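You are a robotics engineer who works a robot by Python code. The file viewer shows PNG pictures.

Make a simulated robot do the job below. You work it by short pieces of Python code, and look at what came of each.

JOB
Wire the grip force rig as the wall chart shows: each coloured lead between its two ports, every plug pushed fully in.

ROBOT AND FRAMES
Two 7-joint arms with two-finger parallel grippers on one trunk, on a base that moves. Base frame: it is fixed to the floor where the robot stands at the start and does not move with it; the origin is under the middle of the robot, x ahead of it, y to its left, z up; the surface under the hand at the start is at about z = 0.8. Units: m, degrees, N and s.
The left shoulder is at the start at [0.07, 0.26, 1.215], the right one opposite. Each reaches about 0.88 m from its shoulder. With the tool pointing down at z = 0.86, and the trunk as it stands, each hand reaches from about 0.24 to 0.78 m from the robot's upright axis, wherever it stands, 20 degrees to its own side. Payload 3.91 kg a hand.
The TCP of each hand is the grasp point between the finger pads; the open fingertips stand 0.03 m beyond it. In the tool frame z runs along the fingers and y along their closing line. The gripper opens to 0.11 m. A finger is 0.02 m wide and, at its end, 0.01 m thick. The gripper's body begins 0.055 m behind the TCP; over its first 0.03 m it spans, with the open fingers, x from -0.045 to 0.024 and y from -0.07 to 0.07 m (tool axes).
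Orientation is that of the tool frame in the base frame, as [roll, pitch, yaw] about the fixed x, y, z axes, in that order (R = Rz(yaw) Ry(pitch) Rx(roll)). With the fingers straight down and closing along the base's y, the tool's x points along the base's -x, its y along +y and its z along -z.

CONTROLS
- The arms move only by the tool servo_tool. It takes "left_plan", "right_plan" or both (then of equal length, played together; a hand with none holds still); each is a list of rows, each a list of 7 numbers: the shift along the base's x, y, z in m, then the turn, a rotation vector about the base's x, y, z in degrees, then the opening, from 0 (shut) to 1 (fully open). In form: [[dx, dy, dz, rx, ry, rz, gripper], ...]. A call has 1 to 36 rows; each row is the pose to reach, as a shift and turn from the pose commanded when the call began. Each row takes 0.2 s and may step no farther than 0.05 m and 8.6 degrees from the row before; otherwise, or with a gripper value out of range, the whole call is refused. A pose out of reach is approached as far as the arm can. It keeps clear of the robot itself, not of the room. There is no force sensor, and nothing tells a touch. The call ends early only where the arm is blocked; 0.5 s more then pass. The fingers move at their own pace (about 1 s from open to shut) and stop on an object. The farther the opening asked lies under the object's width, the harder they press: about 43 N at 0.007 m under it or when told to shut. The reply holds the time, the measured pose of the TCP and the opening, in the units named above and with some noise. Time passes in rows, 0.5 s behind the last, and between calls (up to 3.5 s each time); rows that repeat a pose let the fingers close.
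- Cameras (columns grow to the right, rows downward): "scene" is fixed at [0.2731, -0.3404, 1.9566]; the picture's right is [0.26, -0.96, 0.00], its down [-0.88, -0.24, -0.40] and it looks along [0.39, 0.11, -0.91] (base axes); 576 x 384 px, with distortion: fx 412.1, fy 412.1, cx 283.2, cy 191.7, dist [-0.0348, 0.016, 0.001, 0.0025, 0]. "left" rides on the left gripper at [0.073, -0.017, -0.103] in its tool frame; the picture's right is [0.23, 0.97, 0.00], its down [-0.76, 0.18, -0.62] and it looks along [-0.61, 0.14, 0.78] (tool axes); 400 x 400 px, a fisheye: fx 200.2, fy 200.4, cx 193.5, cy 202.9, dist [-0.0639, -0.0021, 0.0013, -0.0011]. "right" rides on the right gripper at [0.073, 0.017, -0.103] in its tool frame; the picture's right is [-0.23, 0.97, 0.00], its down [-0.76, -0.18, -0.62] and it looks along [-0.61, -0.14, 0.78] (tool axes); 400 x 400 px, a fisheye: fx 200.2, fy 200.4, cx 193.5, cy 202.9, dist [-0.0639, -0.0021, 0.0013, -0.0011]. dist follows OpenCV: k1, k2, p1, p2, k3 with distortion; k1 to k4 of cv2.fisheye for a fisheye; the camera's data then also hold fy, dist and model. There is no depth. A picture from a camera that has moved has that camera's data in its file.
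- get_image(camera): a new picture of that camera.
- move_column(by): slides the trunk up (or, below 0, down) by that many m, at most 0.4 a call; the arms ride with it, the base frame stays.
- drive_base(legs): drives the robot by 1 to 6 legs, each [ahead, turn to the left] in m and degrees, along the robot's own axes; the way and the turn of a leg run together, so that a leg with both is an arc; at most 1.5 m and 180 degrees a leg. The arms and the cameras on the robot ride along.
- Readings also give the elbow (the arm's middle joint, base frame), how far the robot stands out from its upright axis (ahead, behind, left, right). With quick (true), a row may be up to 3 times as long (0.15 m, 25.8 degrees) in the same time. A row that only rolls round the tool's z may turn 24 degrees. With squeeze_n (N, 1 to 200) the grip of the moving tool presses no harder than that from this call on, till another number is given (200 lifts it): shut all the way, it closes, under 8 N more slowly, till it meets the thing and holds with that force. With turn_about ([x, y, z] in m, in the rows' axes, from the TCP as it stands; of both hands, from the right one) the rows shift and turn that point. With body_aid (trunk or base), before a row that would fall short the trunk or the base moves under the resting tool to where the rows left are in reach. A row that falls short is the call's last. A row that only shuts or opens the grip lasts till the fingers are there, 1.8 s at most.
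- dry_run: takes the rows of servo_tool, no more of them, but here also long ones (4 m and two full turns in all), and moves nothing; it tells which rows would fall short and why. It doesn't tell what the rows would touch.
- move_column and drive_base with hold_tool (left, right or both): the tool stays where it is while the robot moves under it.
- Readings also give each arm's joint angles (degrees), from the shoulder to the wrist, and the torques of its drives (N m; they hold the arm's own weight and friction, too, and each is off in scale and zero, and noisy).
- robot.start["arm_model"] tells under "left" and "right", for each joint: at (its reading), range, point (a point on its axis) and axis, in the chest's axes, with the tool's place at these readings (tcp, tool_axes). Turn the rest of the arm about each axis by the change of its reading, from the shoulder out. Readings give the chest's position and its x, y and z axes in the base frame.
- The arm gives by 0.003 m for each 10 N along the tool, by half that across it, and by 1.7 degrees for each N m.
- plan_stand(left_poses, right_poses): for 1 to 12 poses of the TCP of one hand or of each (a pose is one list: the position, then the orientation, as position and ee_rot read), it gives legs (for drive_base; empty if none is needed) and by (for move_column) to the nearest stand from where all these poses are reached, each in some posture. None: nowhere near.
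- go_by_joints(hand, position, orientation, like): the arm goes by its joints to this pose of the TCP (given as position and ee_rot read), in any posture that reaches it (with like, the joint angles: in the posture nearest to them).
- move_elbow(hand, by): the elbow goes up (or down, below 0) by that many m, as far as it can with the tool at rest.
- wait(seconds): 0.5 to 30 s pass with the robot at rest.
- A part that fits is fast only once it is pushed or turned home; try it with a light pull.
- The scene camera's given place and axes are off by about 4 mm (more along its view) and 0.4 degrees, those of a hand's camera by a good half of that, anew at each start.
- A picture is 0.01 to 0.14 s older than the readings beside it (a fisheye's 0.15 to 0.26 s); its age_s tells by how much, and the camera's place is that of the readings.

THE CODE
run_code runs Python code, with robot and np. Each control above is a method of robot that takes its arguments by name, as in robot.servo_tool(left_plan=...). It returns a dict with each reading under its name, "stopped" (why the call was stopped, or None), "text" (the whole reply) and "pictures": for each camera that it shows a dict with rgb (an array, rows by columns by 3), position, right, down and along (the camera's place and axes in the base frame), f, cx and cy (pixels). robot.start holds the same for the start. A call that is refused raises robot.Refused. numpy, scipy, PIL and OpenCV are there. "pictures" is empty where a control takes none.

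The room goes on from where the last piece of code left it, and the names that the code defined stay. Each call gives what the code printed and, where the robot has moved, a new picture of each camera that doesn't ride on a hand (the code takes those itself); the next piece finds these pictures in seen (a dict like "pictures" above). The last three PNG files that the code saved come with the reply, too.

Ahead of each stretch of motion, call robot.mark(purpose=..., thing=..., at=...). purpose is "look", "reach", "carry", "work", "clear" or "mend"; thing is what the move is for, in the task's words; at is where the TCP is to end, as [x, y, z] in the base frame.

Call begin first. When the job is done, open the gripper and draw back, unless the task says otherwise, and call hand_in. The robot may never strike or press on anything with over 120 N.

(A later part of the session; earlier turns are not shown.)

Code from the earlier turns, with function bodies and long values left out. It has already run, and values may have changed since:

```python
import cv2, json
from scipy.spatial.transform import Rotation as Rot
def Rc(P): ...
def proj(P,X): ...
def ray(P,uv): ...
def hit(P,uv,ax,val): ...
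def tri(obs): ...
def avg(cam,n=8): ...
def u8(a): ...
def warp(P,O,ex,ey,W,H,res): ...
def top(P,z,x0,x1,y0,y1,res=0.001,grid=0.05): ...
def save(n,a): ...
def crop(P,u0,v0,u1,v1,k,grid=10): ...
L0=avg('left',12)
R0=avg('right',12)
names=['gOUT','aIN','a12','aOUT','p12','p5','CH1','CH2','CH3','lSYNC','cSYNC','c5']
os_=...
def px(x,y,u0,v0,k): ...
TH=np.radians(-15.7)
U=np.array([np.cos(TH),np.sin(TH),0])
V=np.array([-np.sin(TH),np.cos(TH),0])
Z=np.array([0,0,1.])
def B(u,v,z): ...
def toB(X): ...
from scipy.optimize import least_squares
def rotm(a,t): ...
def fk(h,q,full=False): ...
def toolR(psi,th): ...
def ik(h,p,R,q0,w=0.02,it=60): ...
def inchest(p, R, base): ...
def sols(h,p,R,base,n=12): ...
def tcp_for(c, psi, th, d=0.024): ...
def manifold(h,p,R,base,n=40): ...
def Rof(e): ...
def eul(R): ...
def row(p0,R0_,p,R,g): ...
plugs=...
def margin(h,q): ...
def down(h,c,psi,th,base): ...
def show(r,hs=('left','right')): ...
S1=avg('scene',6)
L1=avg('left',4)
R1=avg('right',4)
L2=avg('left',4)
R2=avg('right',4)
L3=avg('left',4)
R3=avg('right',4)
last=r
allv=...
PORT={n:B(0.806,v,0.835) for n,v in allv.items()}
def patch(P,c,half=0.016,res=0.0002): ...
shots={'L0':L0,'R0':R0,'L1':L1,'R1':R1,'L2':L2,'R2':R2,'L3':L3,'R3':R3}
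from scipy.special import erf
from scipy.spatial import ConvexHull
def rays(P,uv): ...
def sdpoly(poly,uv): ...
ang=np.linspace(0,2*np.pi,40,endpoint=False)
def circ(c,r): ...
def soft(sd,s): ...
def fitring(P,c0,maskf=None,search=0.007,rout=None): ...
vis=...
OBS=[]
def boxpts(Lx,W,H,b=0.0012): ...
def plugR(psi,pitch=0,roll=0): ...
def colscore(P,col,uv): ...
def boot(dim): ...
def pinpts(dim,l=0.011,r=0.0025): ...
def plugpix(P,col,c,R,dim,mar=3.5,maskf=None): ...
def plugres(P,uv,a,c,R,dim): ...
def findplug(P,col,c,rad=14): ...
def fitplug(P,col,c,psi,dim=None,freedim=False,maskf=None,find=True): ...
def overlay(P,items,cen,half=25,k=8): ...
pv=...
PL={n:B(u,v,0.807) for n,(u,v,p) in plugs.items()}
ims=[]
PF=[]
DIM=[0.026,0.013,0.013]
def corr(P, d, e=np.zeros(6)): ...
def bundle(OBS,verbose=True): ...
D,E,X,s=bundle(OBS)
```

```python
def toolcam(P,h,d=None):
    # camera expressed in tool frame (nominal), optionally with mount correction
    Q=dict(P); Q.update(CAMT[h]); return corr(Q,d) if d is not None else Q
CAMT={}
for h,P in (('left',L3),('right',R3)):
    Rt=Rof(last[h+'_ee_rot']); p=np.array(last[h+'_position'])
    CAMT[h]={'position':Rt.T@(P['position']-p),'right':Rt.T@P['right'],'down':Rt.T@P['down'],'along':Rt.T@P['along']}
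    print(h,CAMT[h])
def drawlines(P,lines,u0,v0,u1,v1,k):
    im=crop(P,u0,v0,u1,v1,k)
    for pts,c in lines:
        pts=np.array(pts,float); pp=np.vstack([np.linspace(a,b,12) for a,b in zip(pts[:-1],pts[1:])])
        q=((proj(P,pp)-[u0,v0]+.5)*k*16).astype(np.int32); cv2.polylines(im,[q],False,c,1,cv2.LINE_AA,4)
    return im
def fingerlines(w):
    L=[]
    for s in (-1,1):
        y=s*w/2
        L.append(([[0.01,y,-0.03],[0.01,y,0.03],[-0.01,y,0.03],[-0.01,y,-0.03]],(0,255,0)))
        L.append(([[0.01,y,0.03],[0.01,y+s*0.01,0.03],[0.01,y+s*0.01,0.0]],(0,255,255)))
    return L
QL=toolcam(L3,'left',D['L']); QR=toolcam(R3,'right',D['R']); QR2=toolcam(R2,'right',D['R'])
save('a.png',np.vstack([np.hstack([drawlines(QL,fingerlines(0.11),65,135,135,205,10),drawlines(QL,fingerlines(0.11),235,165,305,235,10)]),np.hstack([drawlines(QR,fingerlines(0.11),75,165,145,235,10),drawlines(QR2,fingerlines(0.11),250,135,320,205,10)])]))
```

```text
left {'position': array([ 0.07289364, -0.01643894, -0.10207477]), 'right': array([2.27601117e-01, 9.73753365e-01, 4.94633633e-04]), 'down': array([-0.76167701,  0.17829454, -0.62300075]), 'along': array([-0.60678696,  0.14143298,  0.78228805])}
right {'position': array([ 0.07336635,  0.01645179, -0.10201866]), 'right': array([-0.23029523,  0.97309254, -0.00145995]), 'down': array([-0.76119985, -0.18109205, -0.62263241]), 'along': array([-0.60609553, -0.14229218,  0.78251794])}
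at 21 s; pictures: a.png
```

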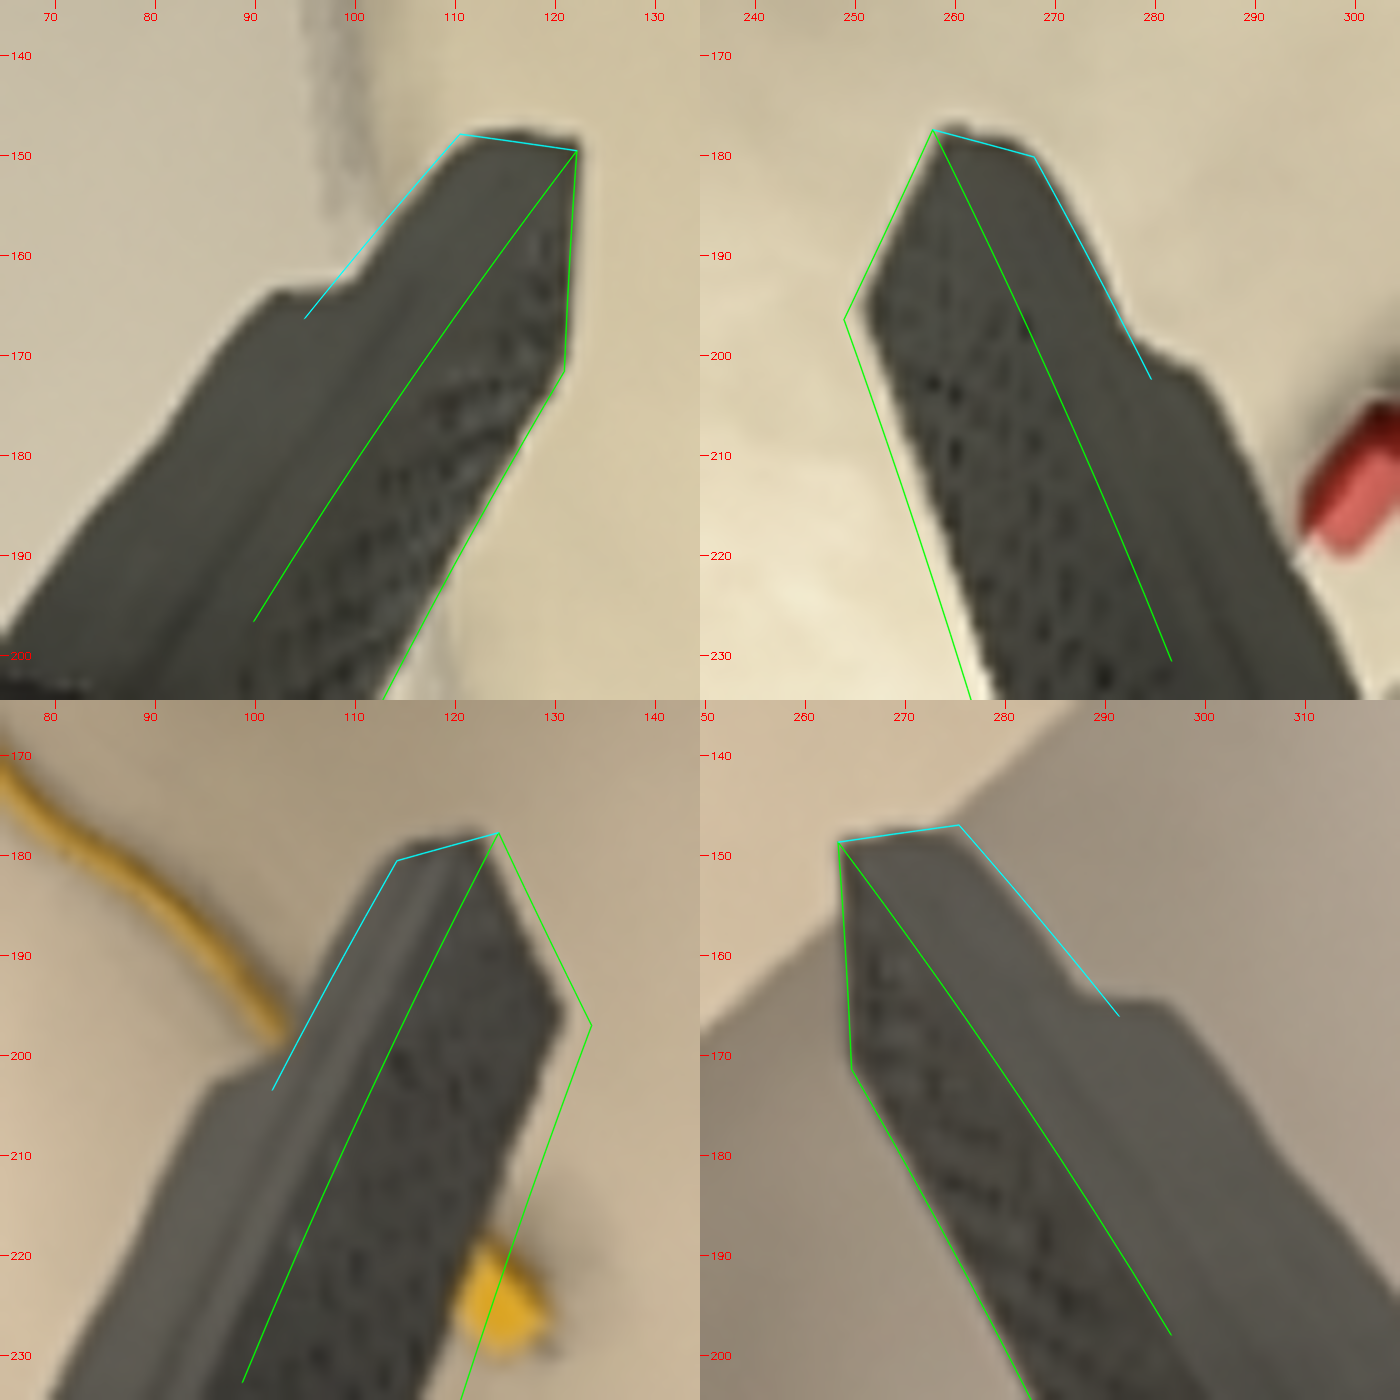

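```python
from scipy.spatial.transform import Slerp
from scipy.interpolate import PchipInterpolator
for nm,P,pos,e in [('L0',L0,[0.554,0.0602,1.1253],[180,0,179.9]),('L1',L1,[0.4507,0.3603,0.9794],[-159.5,11.4,-85.7]),('L2',L2,[0.7341,-0.0521,0.9801],[-159.5,11.5,-119.1]),('R0',R0,[0.424,-0.4818,1.1273],[179.9,0,180]),('R1',R1,[0.4788,-0.1494,0.9682],[154.5,10.8,84.7])]:
    Rt=Rof(e); print(nm,(Rt.T@(P['position']-pos)).round(4),(Rt.T@P['along']).round(4),(Rt.T@P['right']).round(4))
PL={n:X[n] for n in PL}; PORT={n:X[n] for n in allv}
CMD={h:[np.array(last[h+'_position']),Rof(last[h+'_ee_rot']),1.0] for h in ('left','right')}
def sync(r,hs=('left','right')):
    for h in hs: CMD[h][0]=np.array(r[h+'_position']); CMD[h][1]=Rof(r[h+'_ee_rot'])
def curve(h,wps):
    # wps: list of (p,R,g); returns function of s in 0..1 and the least number of rows
    p0,R0_,g0=CMD[h]; W=[(p0,R0_,g0)]+list(wps)
    Pp=np.array([w[0] for w in W]); G=np.array([w[2] for w in W]); Rv=np.array([Rot.from_matrix(w[1]@R0_.T).as_rotvec(degrees=True) for w in W])
    d=np.maximum(np.maximum(np.linalg.norm(np.diff(Pp,axis=0),axis=1)/0.04,np.linalg.norm(np.diff(Rv,axis=0),axis=1)/7.0),1e-3)
    if len(d)>1: d=np.maximum(d,0.8)
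    s=np.r_[0,np.cumsum(d)]/d.sum()
    return PchipInterpolator(s,np.c_[Pp-p0,Rv,G]),d.sum()
def ease(n):
    t=np.arange(1,n+1)/n; return 0.45*t+0.55*(3*t*t-2*t**3)
def mkrows(plans,n=None,slow=1.0):
    cs={h:curve(h,w) for h,w in plans.items()}
    if n is None: n=int(np.ceil(max(c[1] for c in cs.values())*1.2*slow))
    n=max(n,1)
    while True:
        rows={h:c[0](ease(n)) for h,c in cs.items()}; ok=True
        for h,r_ in rows.items():
            r_[:,6]=np.clip(r_[:,6],0,1); a=np.vstack([np.zeros(7),r_]); Rr=Rot.from_rotvec(a[:,3:6],degrees=True)
            if np.linalg.norm(np.diff(a[:,:3],axis=0),axis=1).max()>0.049 or np.degrees((Rr[1:]*Rr[:-1].inv()).magnitude()).max()>8.4: ok=False
        if ok: return rows
        n+=1
LOG=[]
def play(rows,dry=False,**kw):
    global last
    args={h+'_plan':[[float(x) for x in r_] for r_ in rr] for h,rr in rows.items()}
    if dry:
        r=robot.dry_run(**args); print('dry',len(next(iter(rows.values()))),'rows:',r['text']); return r
    r=robot.servo_tool(**args,**kw); last=r
    for h,rr in rows.items():
        e=np.array(rr[-1]); CMD[h]=[CMD[h][0]+e[:3],Rot.from_rotvec(e[3:6],degrees=True).as_matrix()@CMD[h][1],e[6]]
    if r['stopped']: print('STOPPED',r['stopped'])
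    for h in ('left','right'):
        print(h,'uvz',toB(r[h+'_position']).round(4),'meas-cmd mm',(toB(np.array(r[h+'_position'])-CMD[h][0])*1e3).round(1),'deg',toB(Rot.from_matrix(Rof(r[h+'_ee_rot'])@CMD[h][1].T).as_rotvec(degrees=True)).round(2),'w',r[h+'_grip_width'],'q',np.round(r[h+'_joint angles']).astype(int).tolist())
    print('t',r['time_s'],'chest z',r['chest position'][2]); LOG.append(r)
    return r
def move(plans,n=None,slow=1.0,dry=False,**kw): return play(mkrows(plans,n,slow),dry,**kw)
TILT=12
def grasp_pose(c,psi,back=0.002,below=0.0025,tilt=None):
    R=toolR(psi,TILT if tilt is None else tilt); f=plugR(psi)[:,0]
    tip=c-f*back-Z*below
    return tip-R[:,2]*0.03,R
PSI={'purL':89.7,'purR':-90.3,'blkL':90,'blkR':-90.5,'bluL':91,'bluR':-88.8,'yelL':87.6,'yelR':-92,'redL':90.2,'redR':-89.3}
gl=grasp_pose(PL['purL'],PSI['purL']); gr=grasp_pose(PL['purR'],PSI['purR'])
OP=0.034/0.11
pre={'left':[(gl[0]+Z*0.04,gl[1],OP)],'right':[(gr[0]+Z*0.10-U*0.02,gr[1],OP),(gr[0]+Z*0.04,gr[1],OP)]}
move(pre,dry=True)
move({'left':pre['left']+[(gl[0],gl[1],OP)],'right':pre['right']+[(gr[0],gr[1],OP)]},dry=True)
```

```text
L0 [ 0.0729 -0.0166 -0.1035] [-0.6073  0.1417  0.7818] [2.280e-01 9.736e-01 7.000e-04]
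L1 [ 0.0733 -0.0171 -0.1035] [-0.6063  0.1418  0.7825] [2.284e-01 9.736e-01 5.000e-04]
L2 [ 0.0728 -0.0172 -0.1019] [-0.6056  0.1426  0.783 ] [ 0.2278  0.9737 -0.0012]
R0 [ 0.0734  0.0169 -0.1006] [-0.606  -0.1428  0.7826] [-0.2272  0.9739  0.0018]
R1 [ 0.0715  0.0189 -0.1019] [-0.6065 -0.1419  0.7822] [-0.2251  0.9743  0.0022]
dry 7 rows: every row is in reach
dry 8 rows: every row is in reach
at 21 s; pictures: scene
```

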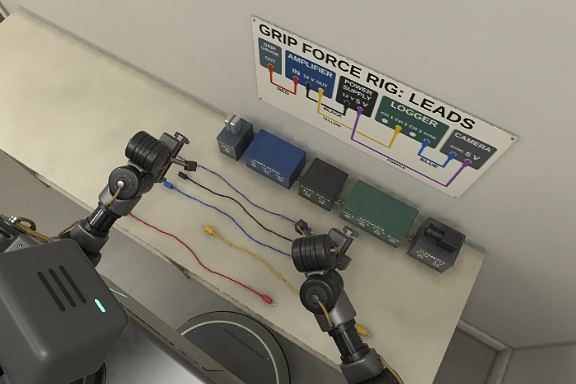

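```python
def unit(a): a=np.array(a,float); return a/np.linalg.norm(a)
for h,s_ in (('left',1),('right',-1)):
    al=unit([-0.6063,s_*0.142,0.7824]); ri=unit([s_*0.228,0.9737,0]); ri=unit(ri-al*(ri@al))
    CAMT[h]={'position':np.array([0.073,-s_*0.017,-0.1024]),'right':ri,'down':np.cross(al,ri),'along':al}
def tcp_of(P,h):
    Rw_=Rc(P).T@Rc(CAMT[h]); u_,_,vt=np.linalg.svd(Rw_); Rw_=u_@vt
    return P['position']-Rw_@CAMT[h]['position'],Rw_
for h,P in (('left',L3),('right',R3)):
    p,R=tcp_of(P,h); CMD[h][0]=(p+CMD[h][0])/2; CMD[h][1]=R
robot.mark(purpose='reach',thing='purple lead plugs',at=list(gl[0]))
r=move(pre,slow=1.3)
def shot(h,name,n=4):
    P=avg(h,n); shots[name]=P; p,R=tcp_of(P,h)
    print(name,'tcp',toB(p).round(4),'-cmd mm',(toB(p-CMD[h][0])*1e3).round(1),'deg',toB(Rot.from_matrix(R@CMD[h][1].T).as_rotvec(degrees=True)).round(2))
    return corr(P,D[h[0].upper()])
A=shot('left','L4'); Bq=shot('right','R4')
save('a.png',np.hstack([crop(A,0,0,400,400,2,0),crop(Bq,0,0,400,400,2,0)]))
ims=[]
for Q,n in ((A,'purL'),(Bq,'purR')):
    c,psi,dim,e=fitplug(Q,n[:3],PL[n],PSI[n],freedim=True,find=False); print(n,toB(c).round(4),toB(PL[n]).round(4),round(psi,1),(np.array(dim)*1e3).round(1),round(e,2))
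    ims.append(overlay(Q,[(c+boxpts(*dim)@plugR(psi).T,(0,255,0)),(c+pinpts(dim)@plugR(psi).T,(0,255,255))],proj(Q,c),35,10))
save('b.png',np.hstack(ims))
```

```text
left uvz [0.721  0.3917 0.8711] meas-cmd mm [-2.5 -0.6 -0.5] deg [-0.1  0.   0.1] w 0.034 q [19, 16, 7, 74, 6, -94, 75]
right uvz [ 0.7214 -0.1024  0.8729] meas-cmd mm [0.1 1.6 1.3] deg [-0.1   0.1  -0.22] w 0.0338 q [33, -13, -38, 55, 6, -95, 119]
t 24.0 chest z 1.3899
L4 tcp [0.7234 0.3918 0.8723] -cmd mm [-0.2 -0.5  0.7] deg [-0.14 -0.02  0.12]
R4 tcp [ 0.7205 -0.1033  0.8723] -cmd mm [-0.8  0.7  0.7] deg [-0.14  0.07 -0.06]
purL [0.7204 0.4023 0.8048] [0.7236 0.4005 0.8048] 90.0 [26.6 13.2 13.2] 0.08
purR [ 0.7179 -0.1135  0.8048] [ 0.7213 -0.1123  0.8048] -90.5 [28.7 12.9 12.9] 0.09
at 24 s; pictures: scene, a.png, b.png
```

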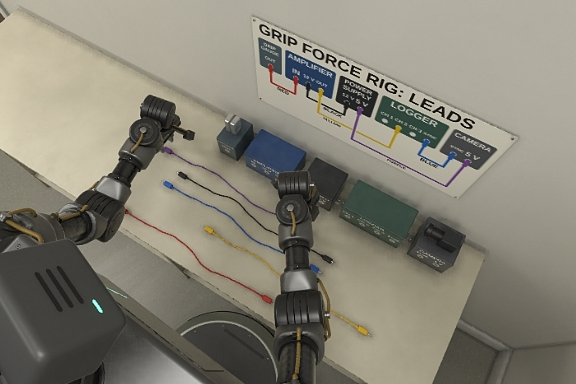

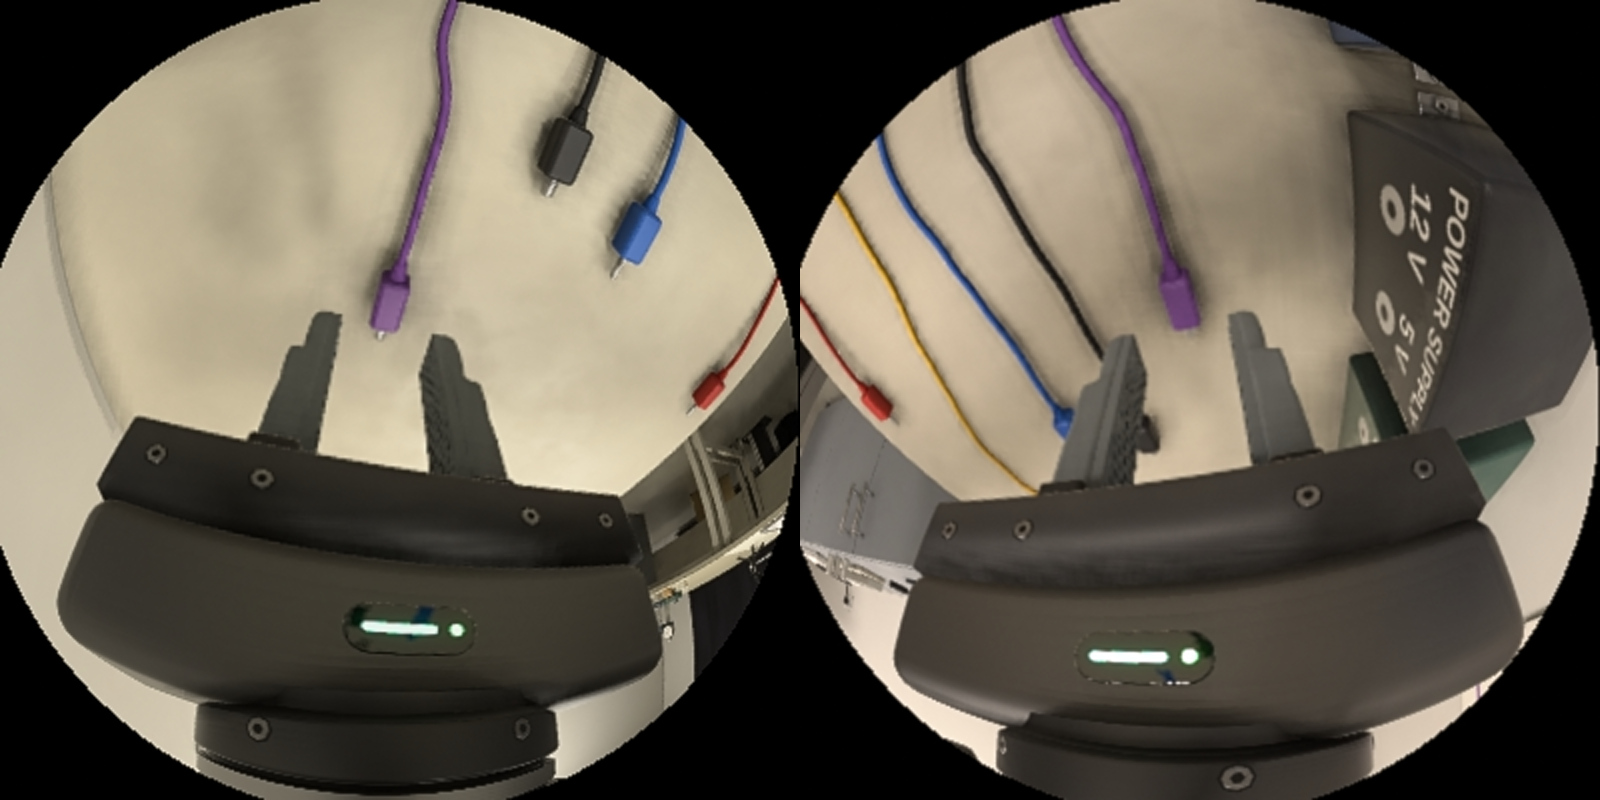

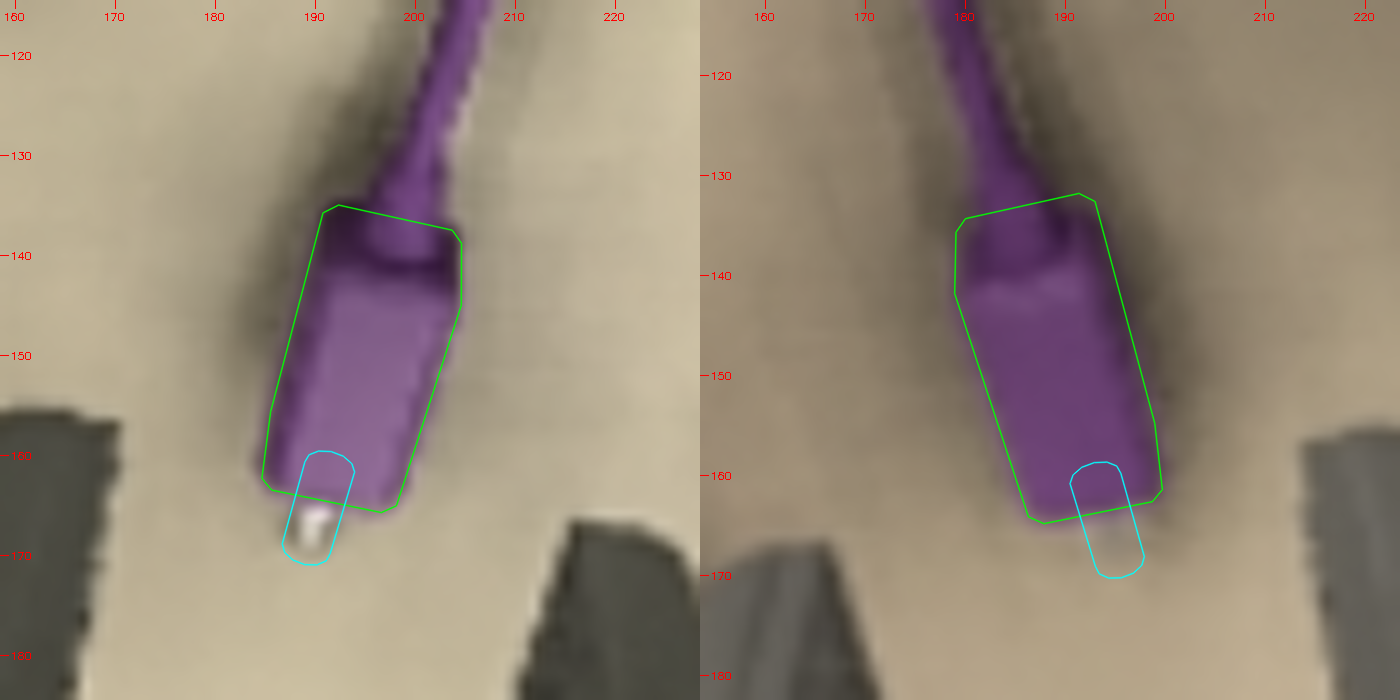

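```python
def addplug(name,Q,n,sig=0.4,**kw):
    c,psi,dim,e=fitplug(Q,n[:3],PL[n],PSI[n],freedim=True,**kw); print(name,n,toB(c).round(4),'d mm',(toB(c-PL[n])*1e3).round(1),round(psi,1),(np.array(dim)*1e3).round(1),round(e,2))
    OBS.append((name,n,proj(Q,c),sig)); return c,psi
def addring(name,Q,n,sig=0.25,**kw):
    uv,x,e,sc=fitring(Q,PORT[n],**kw); r_=ray(Q,uv); c=Q['position']+r_*((PORT[n]-Q['position'])@U)/(r_@U)
    print(name,n,'d mm',(toB(c-PORT[n])*1e3).round(1),x.round(2),round(e,1),round(sc,2)); OBS.append((name,n,uv,sig)); return uv
for n in ('purL','blkL','bluL','redL'): addplug('L4',A,n,0.7 if n=='blkL' else 0.4,find=(n!='purL'))
addplug('R4',Bq,'purR',0.5,find=False); addplug('R4',Bq,'redR')
for n in ('p12','p5'): addring('R4',Bq,n)
D,E,X,s=bundle(OBS)
for k in E: print(k,(toB(E[k][:3])*1e3).round(1),toB(np.degrees(E[k][3:])).round(2))
for n in X: print(n,toB(X[n]).round(4))
print(last['robot x, y, heading'],last['chest position'],last['chest axes'])
```

```text
L4 purL [0.7204 0.4023 0.8048] d mm [-3.2  1.8  0. ] 90.0 [26.6 13.2 13.2] 0.08
L4 blkL [0.6742 0.3045 0.8048] d mm [-1.5 -0.4  0. ] 90.4 [29.5 16.3 16.3] 0.24
L4 bluL [0.6217 0.3245 0.8048] d mm [-5.2 -0.3  0. ] 91.1 [27.3 13.2 13.2] 0.06
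L4 redL [0.4823 0.3942 0.8048] d mm [-7.4  0.8  0. ] 89.5 [26.1 12.3 12.3] 0.08
R4 purR [ 0.7179 -0.1135  0.8048] d mm [-3.3 -1.2  0. ] -90.5 [28.7 12.9 12.9] 0.09
R4 redR [ 0.4836 -0.1211  0.8048] d mm [-6.  -1.9  0. ] -89.4 [25.9 12.2 12.2] 0.05
R4 p12 d mm [-0.  -3.  -2.7] [9.61 3.48 0.58] 6.5 0.85
R4 p5 d mm [ 0.  -5.3 -2.7] [9.62 3.67 0.6 ] 7.6 0.83
L [ 1.76  0.03 -6.8  -0.02  0.1  -0.11] [1.05 1.23 1.26 0.14 0.11 0.1 ]
R [ 1.27 -0.08 -1.73 -0.29  0.09  0.01] [0.91 1.15 1.07 0.11 0.1  0.11]
S [ 0.19 -0.63  3.33 -0.13 -0.06  0.04] [3.22 3.44 2.19 0.18 0.16 0.12]
u0,slope,zport,zplug [-1.88  3.93  6.63  1.72] [0.82 1.84 1.52 1.46] rms 0.44
L0 [0.3 0.5 0.5] [ 0.03 -0.03  0.02]
L1 [ 0.3 -1.   0. ] [-0.03 -0.01 -0.02]
L2 [ 0.2 -0.2  0.4] [-0.   -0.01  0.  ]
L3 [-0.9  0.1  0.3] [0.01 0.02 0.04]
L4 [ 0.6  0.1 -1.2] [-0.01 -0.03 -0.04]
R0 [-0.   0.2 -0.1] [ 0.   -0.01  0.02]
R1 [-0.2 -0.3  0.5] [ 0.   -0.03 -0.08]
R2 [-0.1 -0.7 -0.1] [-0.01  0.01 -0.02]
R3 [-0.7  1.3  0.5] [0.01 0.01 0.05]
R4 [ 0.5  0.2 -0.9] [ 0.01 -0.    0.02]
S0 [ 0.  0. -0.] [-0.    0.01 -0.  ]
gOUT [0.805  0.2201 0.8416]
aIN [0.8046 0.1227 0.8416]
a12 [0.8044 0.0761 0.8416]
aOUT [0.8042 0.0293 0.8416]
p12 [ 0.8039 -0.0654  0.8416]
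p5 [ 0.8037 -0.1124  0.8416]
CH1 [ 0.8033 -0.1979  0.8416]
CH2 [ 0.8032 -0.2448  0.8416]
CH3 [ 0.803  -0.2916  0.8416]
lSYNC [ 0.8028 -0.3385  0.8416]
cSYNC [ 0.8024 -0.4241  0.8416]
c5 [ 0.8023 -0.4709  0.8416]
blkL [0.6759 0.3033 0.8087]
blkR [ 0.6732 -0.2073  0.8087]
bluL [0.626  0.323  0.8087]
bluR [ 0.6299 -0.1877  0.8087]
purL [0.7225 0.3989 0.8087]
purR [ 0.7202 -0.112   0.8087]
redL [0.4894 0.3915 0.8087]
redR [ 0.4897 -0.1191  0.8087]
yelL [0.5714 0.1309 0.8087]
yelR [ 0.5503 -0.3793  0.8087]
[0.1582, -0.1061, -18.7] [0.1592, -0.1055, 1.3899] [[0.9478, -0.3188, 0.0007], [0.3188, 0.9478, 0.0002], [-0.0007, 0.0, 1.0]]
at 24 s; pictures: none, as the robot has not moved
```

```python
def corner(P,c,dirs,rad=(2.0,9.0)):
    # fit two straight edges leaving corner c in directions dirs (deg), on gray image
    g=P['rgb'].mean(2).astype(np.float32); from scipy.ndimage import map_coordinates
    c=np.array(c,float)
    for it in range(3):
        L=[]
        for k,(d,rr) in enumerate(dirs):
            t=np.array([np.cos(np.radians(d)),np.sin(np.radians(d))]); n=np.array([-t[1],t[0]]); pts=[]
            for s_ in np.arange(rr[0],rr[1],0.5):
                o=np.arange(-2.5,2.51,0.1); p=c+s_*t+o[:,None]*n; I=map_coordinates(g,[p[:,1],p[:,0]],order=3)
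                dI=np.abs(np.gradient(I)); w=np.clip(dI-0.4*dI.max(),0,None); pts.append(c+s_*t+n*(o@w)/w.sum())
            pts=np.array(pts); m=pts.mean(0); vt=np.linalg.svd(pts-m)[2]; L.append((vt[1],vt[1]@m))
        c=np.linalg.solve([L[0][0],L[1][0]],[L[0][1],L[1][1]])
    return c
F={}
F['L']=[(-1,0.1101,corner(L3,(122.6,148.3),[(188,(2,7)),(92,(2,14))])),(1,0.1101,corner(L3,(258.7,176.8),[(14,(2,7)),(113,(2,14))])),
        (-1,0.034,corner(A,(170.6,156.6),[(188,(2,7)),(100,(2,14))])),(1,0.034,corner(A,(215.6,166.5),[(12,(2,7)),(105,(2,14))]))]
F['R']=[(-1,0.1099,corner(R3,(122.5,177.6),[(168,(2,7)),(66,(2,14))])),(1,0.1099,corner(R2,(263.4,148.4),[(-8,(2,7)),(88,(2,14))])),
        (-1,0.0338,corner(Bq,(166.3,166.7),[(168,(2,7)),(74,(2,14))])),(1,0.0338,corner(Bq,(213.6,156.4),[(-10,(2,7)),(82,(2,14))]))]
for c_,h in (('L','left'),('R','right')):
    print([f[2].round(2) for f in F[c_]])
    Q=toolcam(shots[c_+'4'],h,D[c_])
    s_=least_squares(lambda x:np.concatenate([proj(Q,np.array([x[0]*1e-3,x[1]*1e-3+sg*(w/2+x[3]*1e-3),x[2]*1e-3]))-uv for sg,w,uv in F[c_]]),[10,0,30,0])
    print(c_,'corner x,y,z,pad',s_.x.round(2),s_.fun.round(2), np.sqrt(np.diag(np.linalg.inv(s_.jac.T@s_.jac)))*0.2)
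```

```text
[array([122.85, 148.97]), array([258.83, 177.09]), array([171.03, 157.31]), array([215.81, 166.37])]
L corner x,y,z,pad [10.91 -0.39 28.32  0.49] [ 0.16  0.05  0.18  0.08 -0.12 -0.2  -0.18  0.08] [0.29936189 0.1054362  0.59263627 0.16952918]
[array([122.75, 178.02]), array([263.21, 148.87]), array([166.51, 166.57]), array([213.43, 157.18])]
R corner x,y,z,pad [ 9.13  0.7  27.7   0.88] [-0.11 -0.15 -0.07 -0.09  0.13  0.33  0.04 -0.09] [0.28405477 0.1076987  0.55820478 0.16586103]
at 24 s; pictures: none, as the robot has not moved
```

```python
def bundle(OBS,verbose=True,shot_sig=(0.6,0.06)):
    ks=sorted({o[0] for o in OBS}); pn=list(allv); ln=sorted({o[1] for o in OBS if o[1] not in allv})
    sc=np.r_[[1e-3]*3,[np.pi/180]*3]
    def unpack(x):
        d={c:x[6*i:6*i+6]*sc for i,c in enumerate('LRS')}; o=18
        e={k:x[o+6*i:o+6*i+6]*sc for i,k in enumerate(ks)}; o+=6*len(ks)
        u0,sl,zp,zl=x[o:o+4]; o+=4
        X={n:B(0.806+u0*1e-3+sl*1e-3*allv[n],allv[n]+x[o+i]*1e-3,0.835+zp*1e-3) for i,n in enumerate(pn)}; o+=len(pn)
        X.update({n:B(plugs[n][0]+x[o+2*i]*1e-3,plugs[n][1]+x[o+2*i+1]*1e-3,0.807+zl*1e-3) for i,n in enumerate(ln)})
        return d,e,X
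    N=18+6*len(ks)+4+len(pn)+2*len(ln)+3
    pri=np.r_[[2,2,4],[.22]*3,[2,2,4],[.22]*3,[4,4,8],[.4]*3,np.tile([shot_sig[0]]*3+[shot_sig[1]]*3,len(ks)),[50]*(4+len(pn)+2*len(ln)),[0.5,1,1]]
    grp={k:[o for o in OBS if o[0]==k] for k in ks}
    def res(x):
        d,e,X=unpack(x); r=[]
        for k in ks:
            oo=grp[k]; Q=corr(shots[k],d[k[0]],e[k])
            r.append(((proj(Q,np.array([X[o[1]] for o in oo]))-np.array([o[2] for o in oo]))/np.array([o[3] for o in oo])[:,None]).ravel())
        for c_,h in (('L','left'),('R','right')):
            Q=toolcam(shots[c_+'4'],h,d[c_])
            r.append(((proj(Q,np.array([[0.01+x[-3]*1e-3,sg*(w/2+x[-1]*1e-3),0.0295+x[-2]*1e-3] for sg,w,uv in F[c_]]))-np.array([f[2] for f in F[c_]]))/0.25).ravel())
        return np.r_[np.concatenate(r),x/pri]
    s=least_squares(res,np.zeros(N),loss='soft_l1',f_scale=2)
    d,e,X=unpack(s.x); sd=np.sqrt(np.diag(np.linalg.inv(s.jac.T@s.jac)))
    if verbose:
        for i,c in enumerate('LRS'): print(c,s.x[6*i:6*i+6].round(2),sd[6*i:6*i+6].round(2))
        o=18+6*len(ks); print('u0,slope,zport,zplug',s.x[o:o+4].round(2),sd[o:o+4].round(2),'finger',s.x[-3:].round(2),'rms',np.sqrt(np.mean(s.fun[:-N]**2)).round(2))
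    return d,e,X,s
D,E,X,s=bundle(OBS)
for k in E: print(k,(toB(E[k][:3])*1e3).round(1),toB(np.degrees(E[k][3:])).round(2))
for n in X: print(n,toB(X[n]).round(4))
PL={n:X[n] for n in PL}; PORT={n:X[n] for n in allv}
for nm,n in (('L4','purL'),('R4','purR')):
    Q=corr(shots[nm],D[nm[0]]); c,psi,dim,e=fitplug(Q,n[:3],PL[n],PSI[n],freedim=True,find=False); print(n,toB(c).round(4),psi,dim)
```

```text
L [ 1.74  0.99 -6.75  0.02  0.17 -0.08] [0.31 0.7  0.69 0.11 0.09 0.07]
R [ 0.17 -1.13 -1.54 -0.33  0.17  0.06] [0.29 0.66 0.67 0.09 0.09 0.07]
S [ 0.62 -0.59  3.52 -0.14 -0.11  0.03] [3.14 3.41 1.78 0.17 0.15 0.09]
u0,slope,zport,zplug [-2.13  3.84  6.17  1.43] [0.53 1.21 1.01 0.94] finger [-0.05 -1.06  0.77] rms 0.52
L0 [-0.1  0.3  0.2] [0.02 0.   0.02]
L1 [ 0.1 -0.5 -0. ] [-0.02 -0.   -0.01]
L2 [ 0.2 -0.3 -0.1] [-0.01 -0.01 -0.  ]
L3 [-0.7  0.1 -0.1] [0.01 0.03 0.03]
L4 [ 0.6  0.1 -1.5] [-0.01 -0.04 -0.03]
R0 [ 0.1  0.6 -0.1] [ 0.03 -0.01  0.04]
R1 [-0.1 -0.4  0.7] [-0.   -0.02 -0.06]
R2 [-0.2 -0.8  0.2] [-0.02  0.01 -0.03]
R3 [-0.6  1.1  0.6] [0.01 0.01 0.03]
R4 [ 0.8  0.1 -0.2] [ 0.   -0.01  0.02]
S0 [ 0. -0. -0.] [0. 0. 0.]
gOUT [0.8047 0.2207 0.8412]
aIN [0.8043 0.1232 0.8412]
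a12 [0.8042 0.0765 0.8412]
aOUT [0.804  0.0297 0.8412]
p12 [ 0.8036 -0.0649  0.8412]
p5 [ 0.8034 -0.1121  0.8412]
CH1 [ 0.8031 -0.1975  0.8412]
CH2 [ 0.8029 -0.2444  0.8412]
CH3 [ 0.8027 -0.2912  0.8412]
lSYNC [ 0.8026 -0.338   0.8412]
cSYNC [ 0.8022 -0.4236  0.8412]
c5 [ 0.802  -0.4705  0.8412]
blkL [0.6755 0.3038 0.8084]
blkR [ 0.6731 -0.2068  0.8084]
bluL [0.6254 0.3236 0.8084]
bluR [ 0.6299 -0.1873  0.8084]
purL [0.7221 0.3997 0.8084]
purR [ 0.7199 -0.1116  0.8084]
redL [0.4888 0.3922 0.8084]
redR [ 0.4895 -0.1186  0.8084]
yelL [0.5709 0.1313 0.8084]
yelR [ 0.5502 -0.3789  0.8084]
purL [0.721  0.401  0.8084] 89.9639817857412 [np.float64(0.0264167997692889), np.float64(0.013131299197860397), np.float64(0.013131299197860397)]
purR [ 0.7186 -0.112   0.8084] -90.1223427906789 [np.float64(0.026885775187594853), np.float64(0.012757512568856887), np.float64(0.012757512568856887)]
at 24 s; pictures: none, as the robot has not moved
```

```python
def camsync(h,name):
    p,R=tcp_of(shots[name],h); CMD[h][0]=p; CMD[h][1]=R
camsync('left','L4'); camsync('right','R4')
gl=grasp_pose(B(0.7212,0.4007,0.8084),90,below=0.003); gr=grasp_pose(B(0.7188,-0.112,0.8084),-90.2,below=0.003)
robot.mark(purpose='reach',thing='purple lead plugs',at=list(gl[0]))
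r=move({'left':[(gl[0],gl[1],OP)],'right':[(gr[0],gr[1],OP)]},n=4)
A=shot('left','L5'); Bq=shot('right','R5')
def grip(gs,n=1,**kw):
    return play({h:np.array([[0,0,0,0,0,0,g]]*n,float) for h,g in gs.items()},**kw)
if not r['stopped']:
    r=grip({'left':0,'right':0})
A2=shot('left','L6'); B2=shot('right','R6')
ims=[]
for Q,n in ((A,'purL'),(Bq,'purR'),(A2,'purL'),(B2,'purR')):
    c=PL[n]; psi=PSI[n]; dim=DIM
    ims.append(overlay(Q,[(c+boxpts(*dim)@plugR(psi).T,(0,255,0)),(c+pinpts(dim)@plugR(psi).T,(0,255,255))],proj(Q,c),35,10))
save('b.png',np.vstack([np.hstack(ims[:2]),np.hstack(ims[2:])]))
```

```text
left uvz [0.7204 0.3917 0.832 ] meas-cmd mm [-0.8 -0.8 -2.7] deg [-0.1  0.  -0.2] w 0.034 q [19, 15, 7, 68, 6, -87, 75]
right uvz [ 0.7201 -0.104   0.835 ] meas-cmd mm [ 1.3 -0.3  0.3] deg [-0.1   0.1  -0.32] w 0.0338 q [34, -13, -36, 45, -7, -87, 131]
t 25.3 chest z 1.3885
L5 tcp [0.7221 0.3929 0.8342] -cmd mm [ 0.9  0.4 -0.5] deg [-0.08  0.08 -0.22]
R5 tcp [ 0.7203 -0.1039  0.8336] -cmd mm [ 1.5 -0.1 -1.2] deg [-0.15  0.03 -0.07]
left uvz [0.7204 0.392  0.8316] meas-cmd mm [-0.8 -0.5 -3.1] deg [-0.1  0.  -0.2] w 0.0127 q [19, 15, 7, 68, 6, -87, 75]
right uvz [ 0.7198 -0.1038  0.8337] meas-cmd mm [ 1. -0. -1.] deg [-0.1   0.1  -0.32] w 0.013 q [34, -13, -36, 46, -7, -88, 131]
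t 26.3 chest z 1.3885
L6 tcp [0.7222 0.3932 0.834 ] -cmd mm [ 1.   0.7 -0.8] deg [-0.11  0.08 -0.22]
R6 tcp [ 0.7209 -0.1045  0.8338] -cmd mm [ 2.1 -0.8 -0.9] deg [-0.17  0.06 -0.11]
at 26 s; pictures: scene, b.png
```

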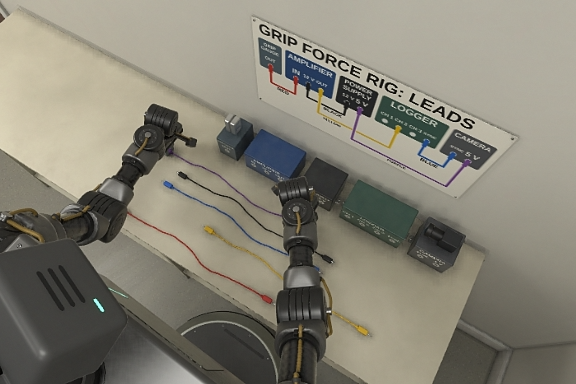

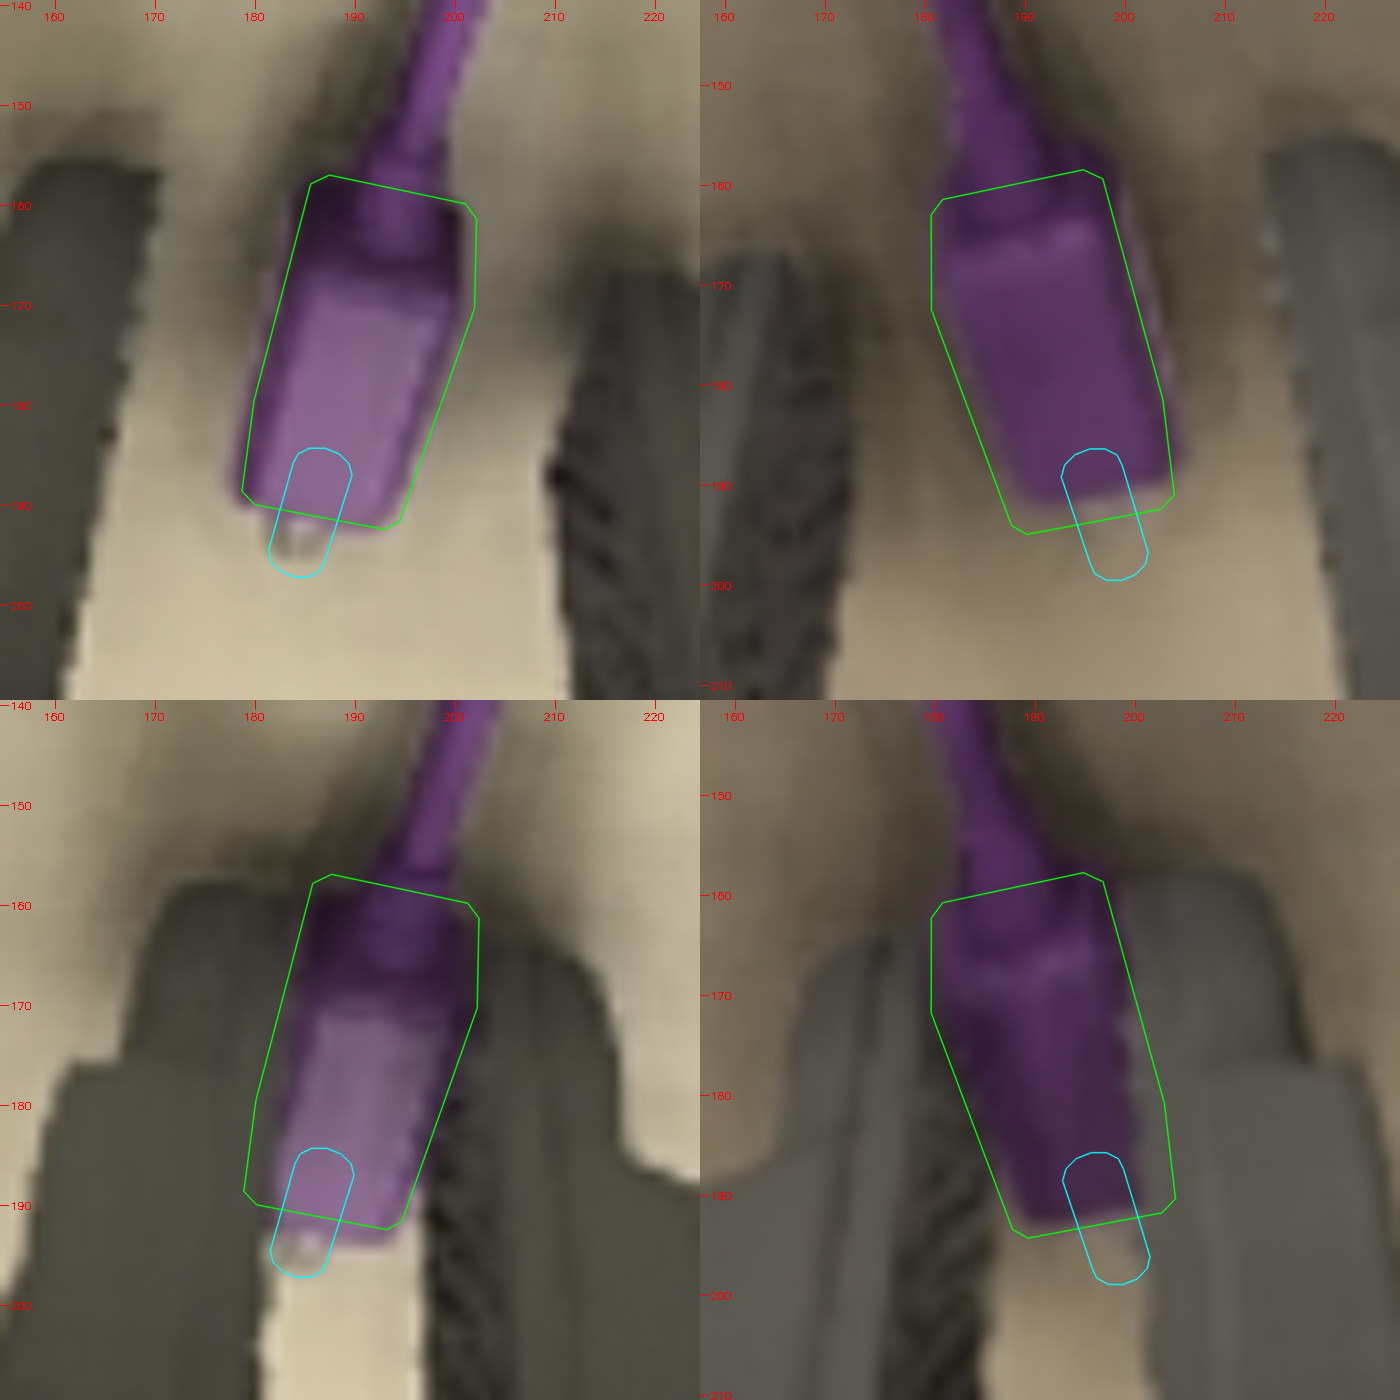

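```python
def flow(P,Q,pts,win=15):
    a=u8(P['rgb'].mean(2)*1.3); b=u8(Q['rgb'].mean(2)*1.3*P['rgb'][20:120,120:280].mean()/Q['rgb'][20:120,120:280].mean())
    p=np.array(pts,np.float32).reshape(-1,1,2); q,st_,er=cv2.calcOpticalFlowPyrLK(a,b,p,None,winSize=(win,win),maxLevel=1)
    return (q-p)[:,0].round(2)
save('a.png',np.vstack([np.hstack([crop(A,0,0,400,260,2,50),crop(A2,0,0,400,260,2,50)]),np.hstack([crop(Bq,0,0,400,260,2,50),crop(B2,0,0,400,260,2,50)])]))
for nm,Q in (('R5',Bq),('R6',B2)):
    for n in ('p12','p5'): addring(nm,Q,n)
for nm,Q in (('L5',A),('L6',A2)):
    for n in ('bluL','redL'): addplug(nm,Q,n)
addplug('L5',A,'purL',find=False); addplug('R5',Bq,'purR',find=False)
d1=np.clip(128+2*(A2['rgb']-A['rgb']),0,255); d2=np.clip(128+2*(B2['rgb']-Bq['rgb']),0,255)
save('b.png',np.hstack([crop({'rgb':d1},100,0,330,230,3,20),crop({'rgb':d2},100,0,330,230,3,20)]))
```

```text
R5 p12 d mm [-0.   2.4 -0.1] [9.04 3.38 0.56] 5.0 0.93
R5 p5 d mm [0.  3.4 0.1] [9.01 3.36 0.61] 7.0 0.9
R6 p12 d mm [0.  2.9 2.3] [8.85 3.28 0.55] 4.7 0.93
R6 p5 d mm [0.  4.8 2.5] [8.85 3.22 0.58] 5.6 0.92
L5 bluL [0.6259 0.3243 0.8084] d mm [0.4 0.7 0. ] 90.8 [26.8 13.1 13.1] 0.06
L5 redL [0.4878 0.3935 0.8084] d mm [-1.   1.3  0. ] 91.4 [25.7 12.1 12.1] 0.07
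L6 bluL [0.6252 0.3249 0.8084] d mm [-0.2  1.3  0. ] 90.8 [27.1 13.1 13.1] 0.06
L6 redL [0.4858 0.3943 0.8084] d mm [-3.   2.1  0. ] 91.5 [26.4 12.3 12.3] 0.07
L5 purL [0.7228 0.4    0.8084] d mm [0.7 0.4 0. ] 89.6 [26.  12.7 12.7] 0.11
R5 purR [ 0.7208 -0.1088  0.8084] d mm [0.9 2.8 0. ] -90.1 [26.5 12.5 12.5] 0.08
at 26 s; pictures: a.png, b.png
```

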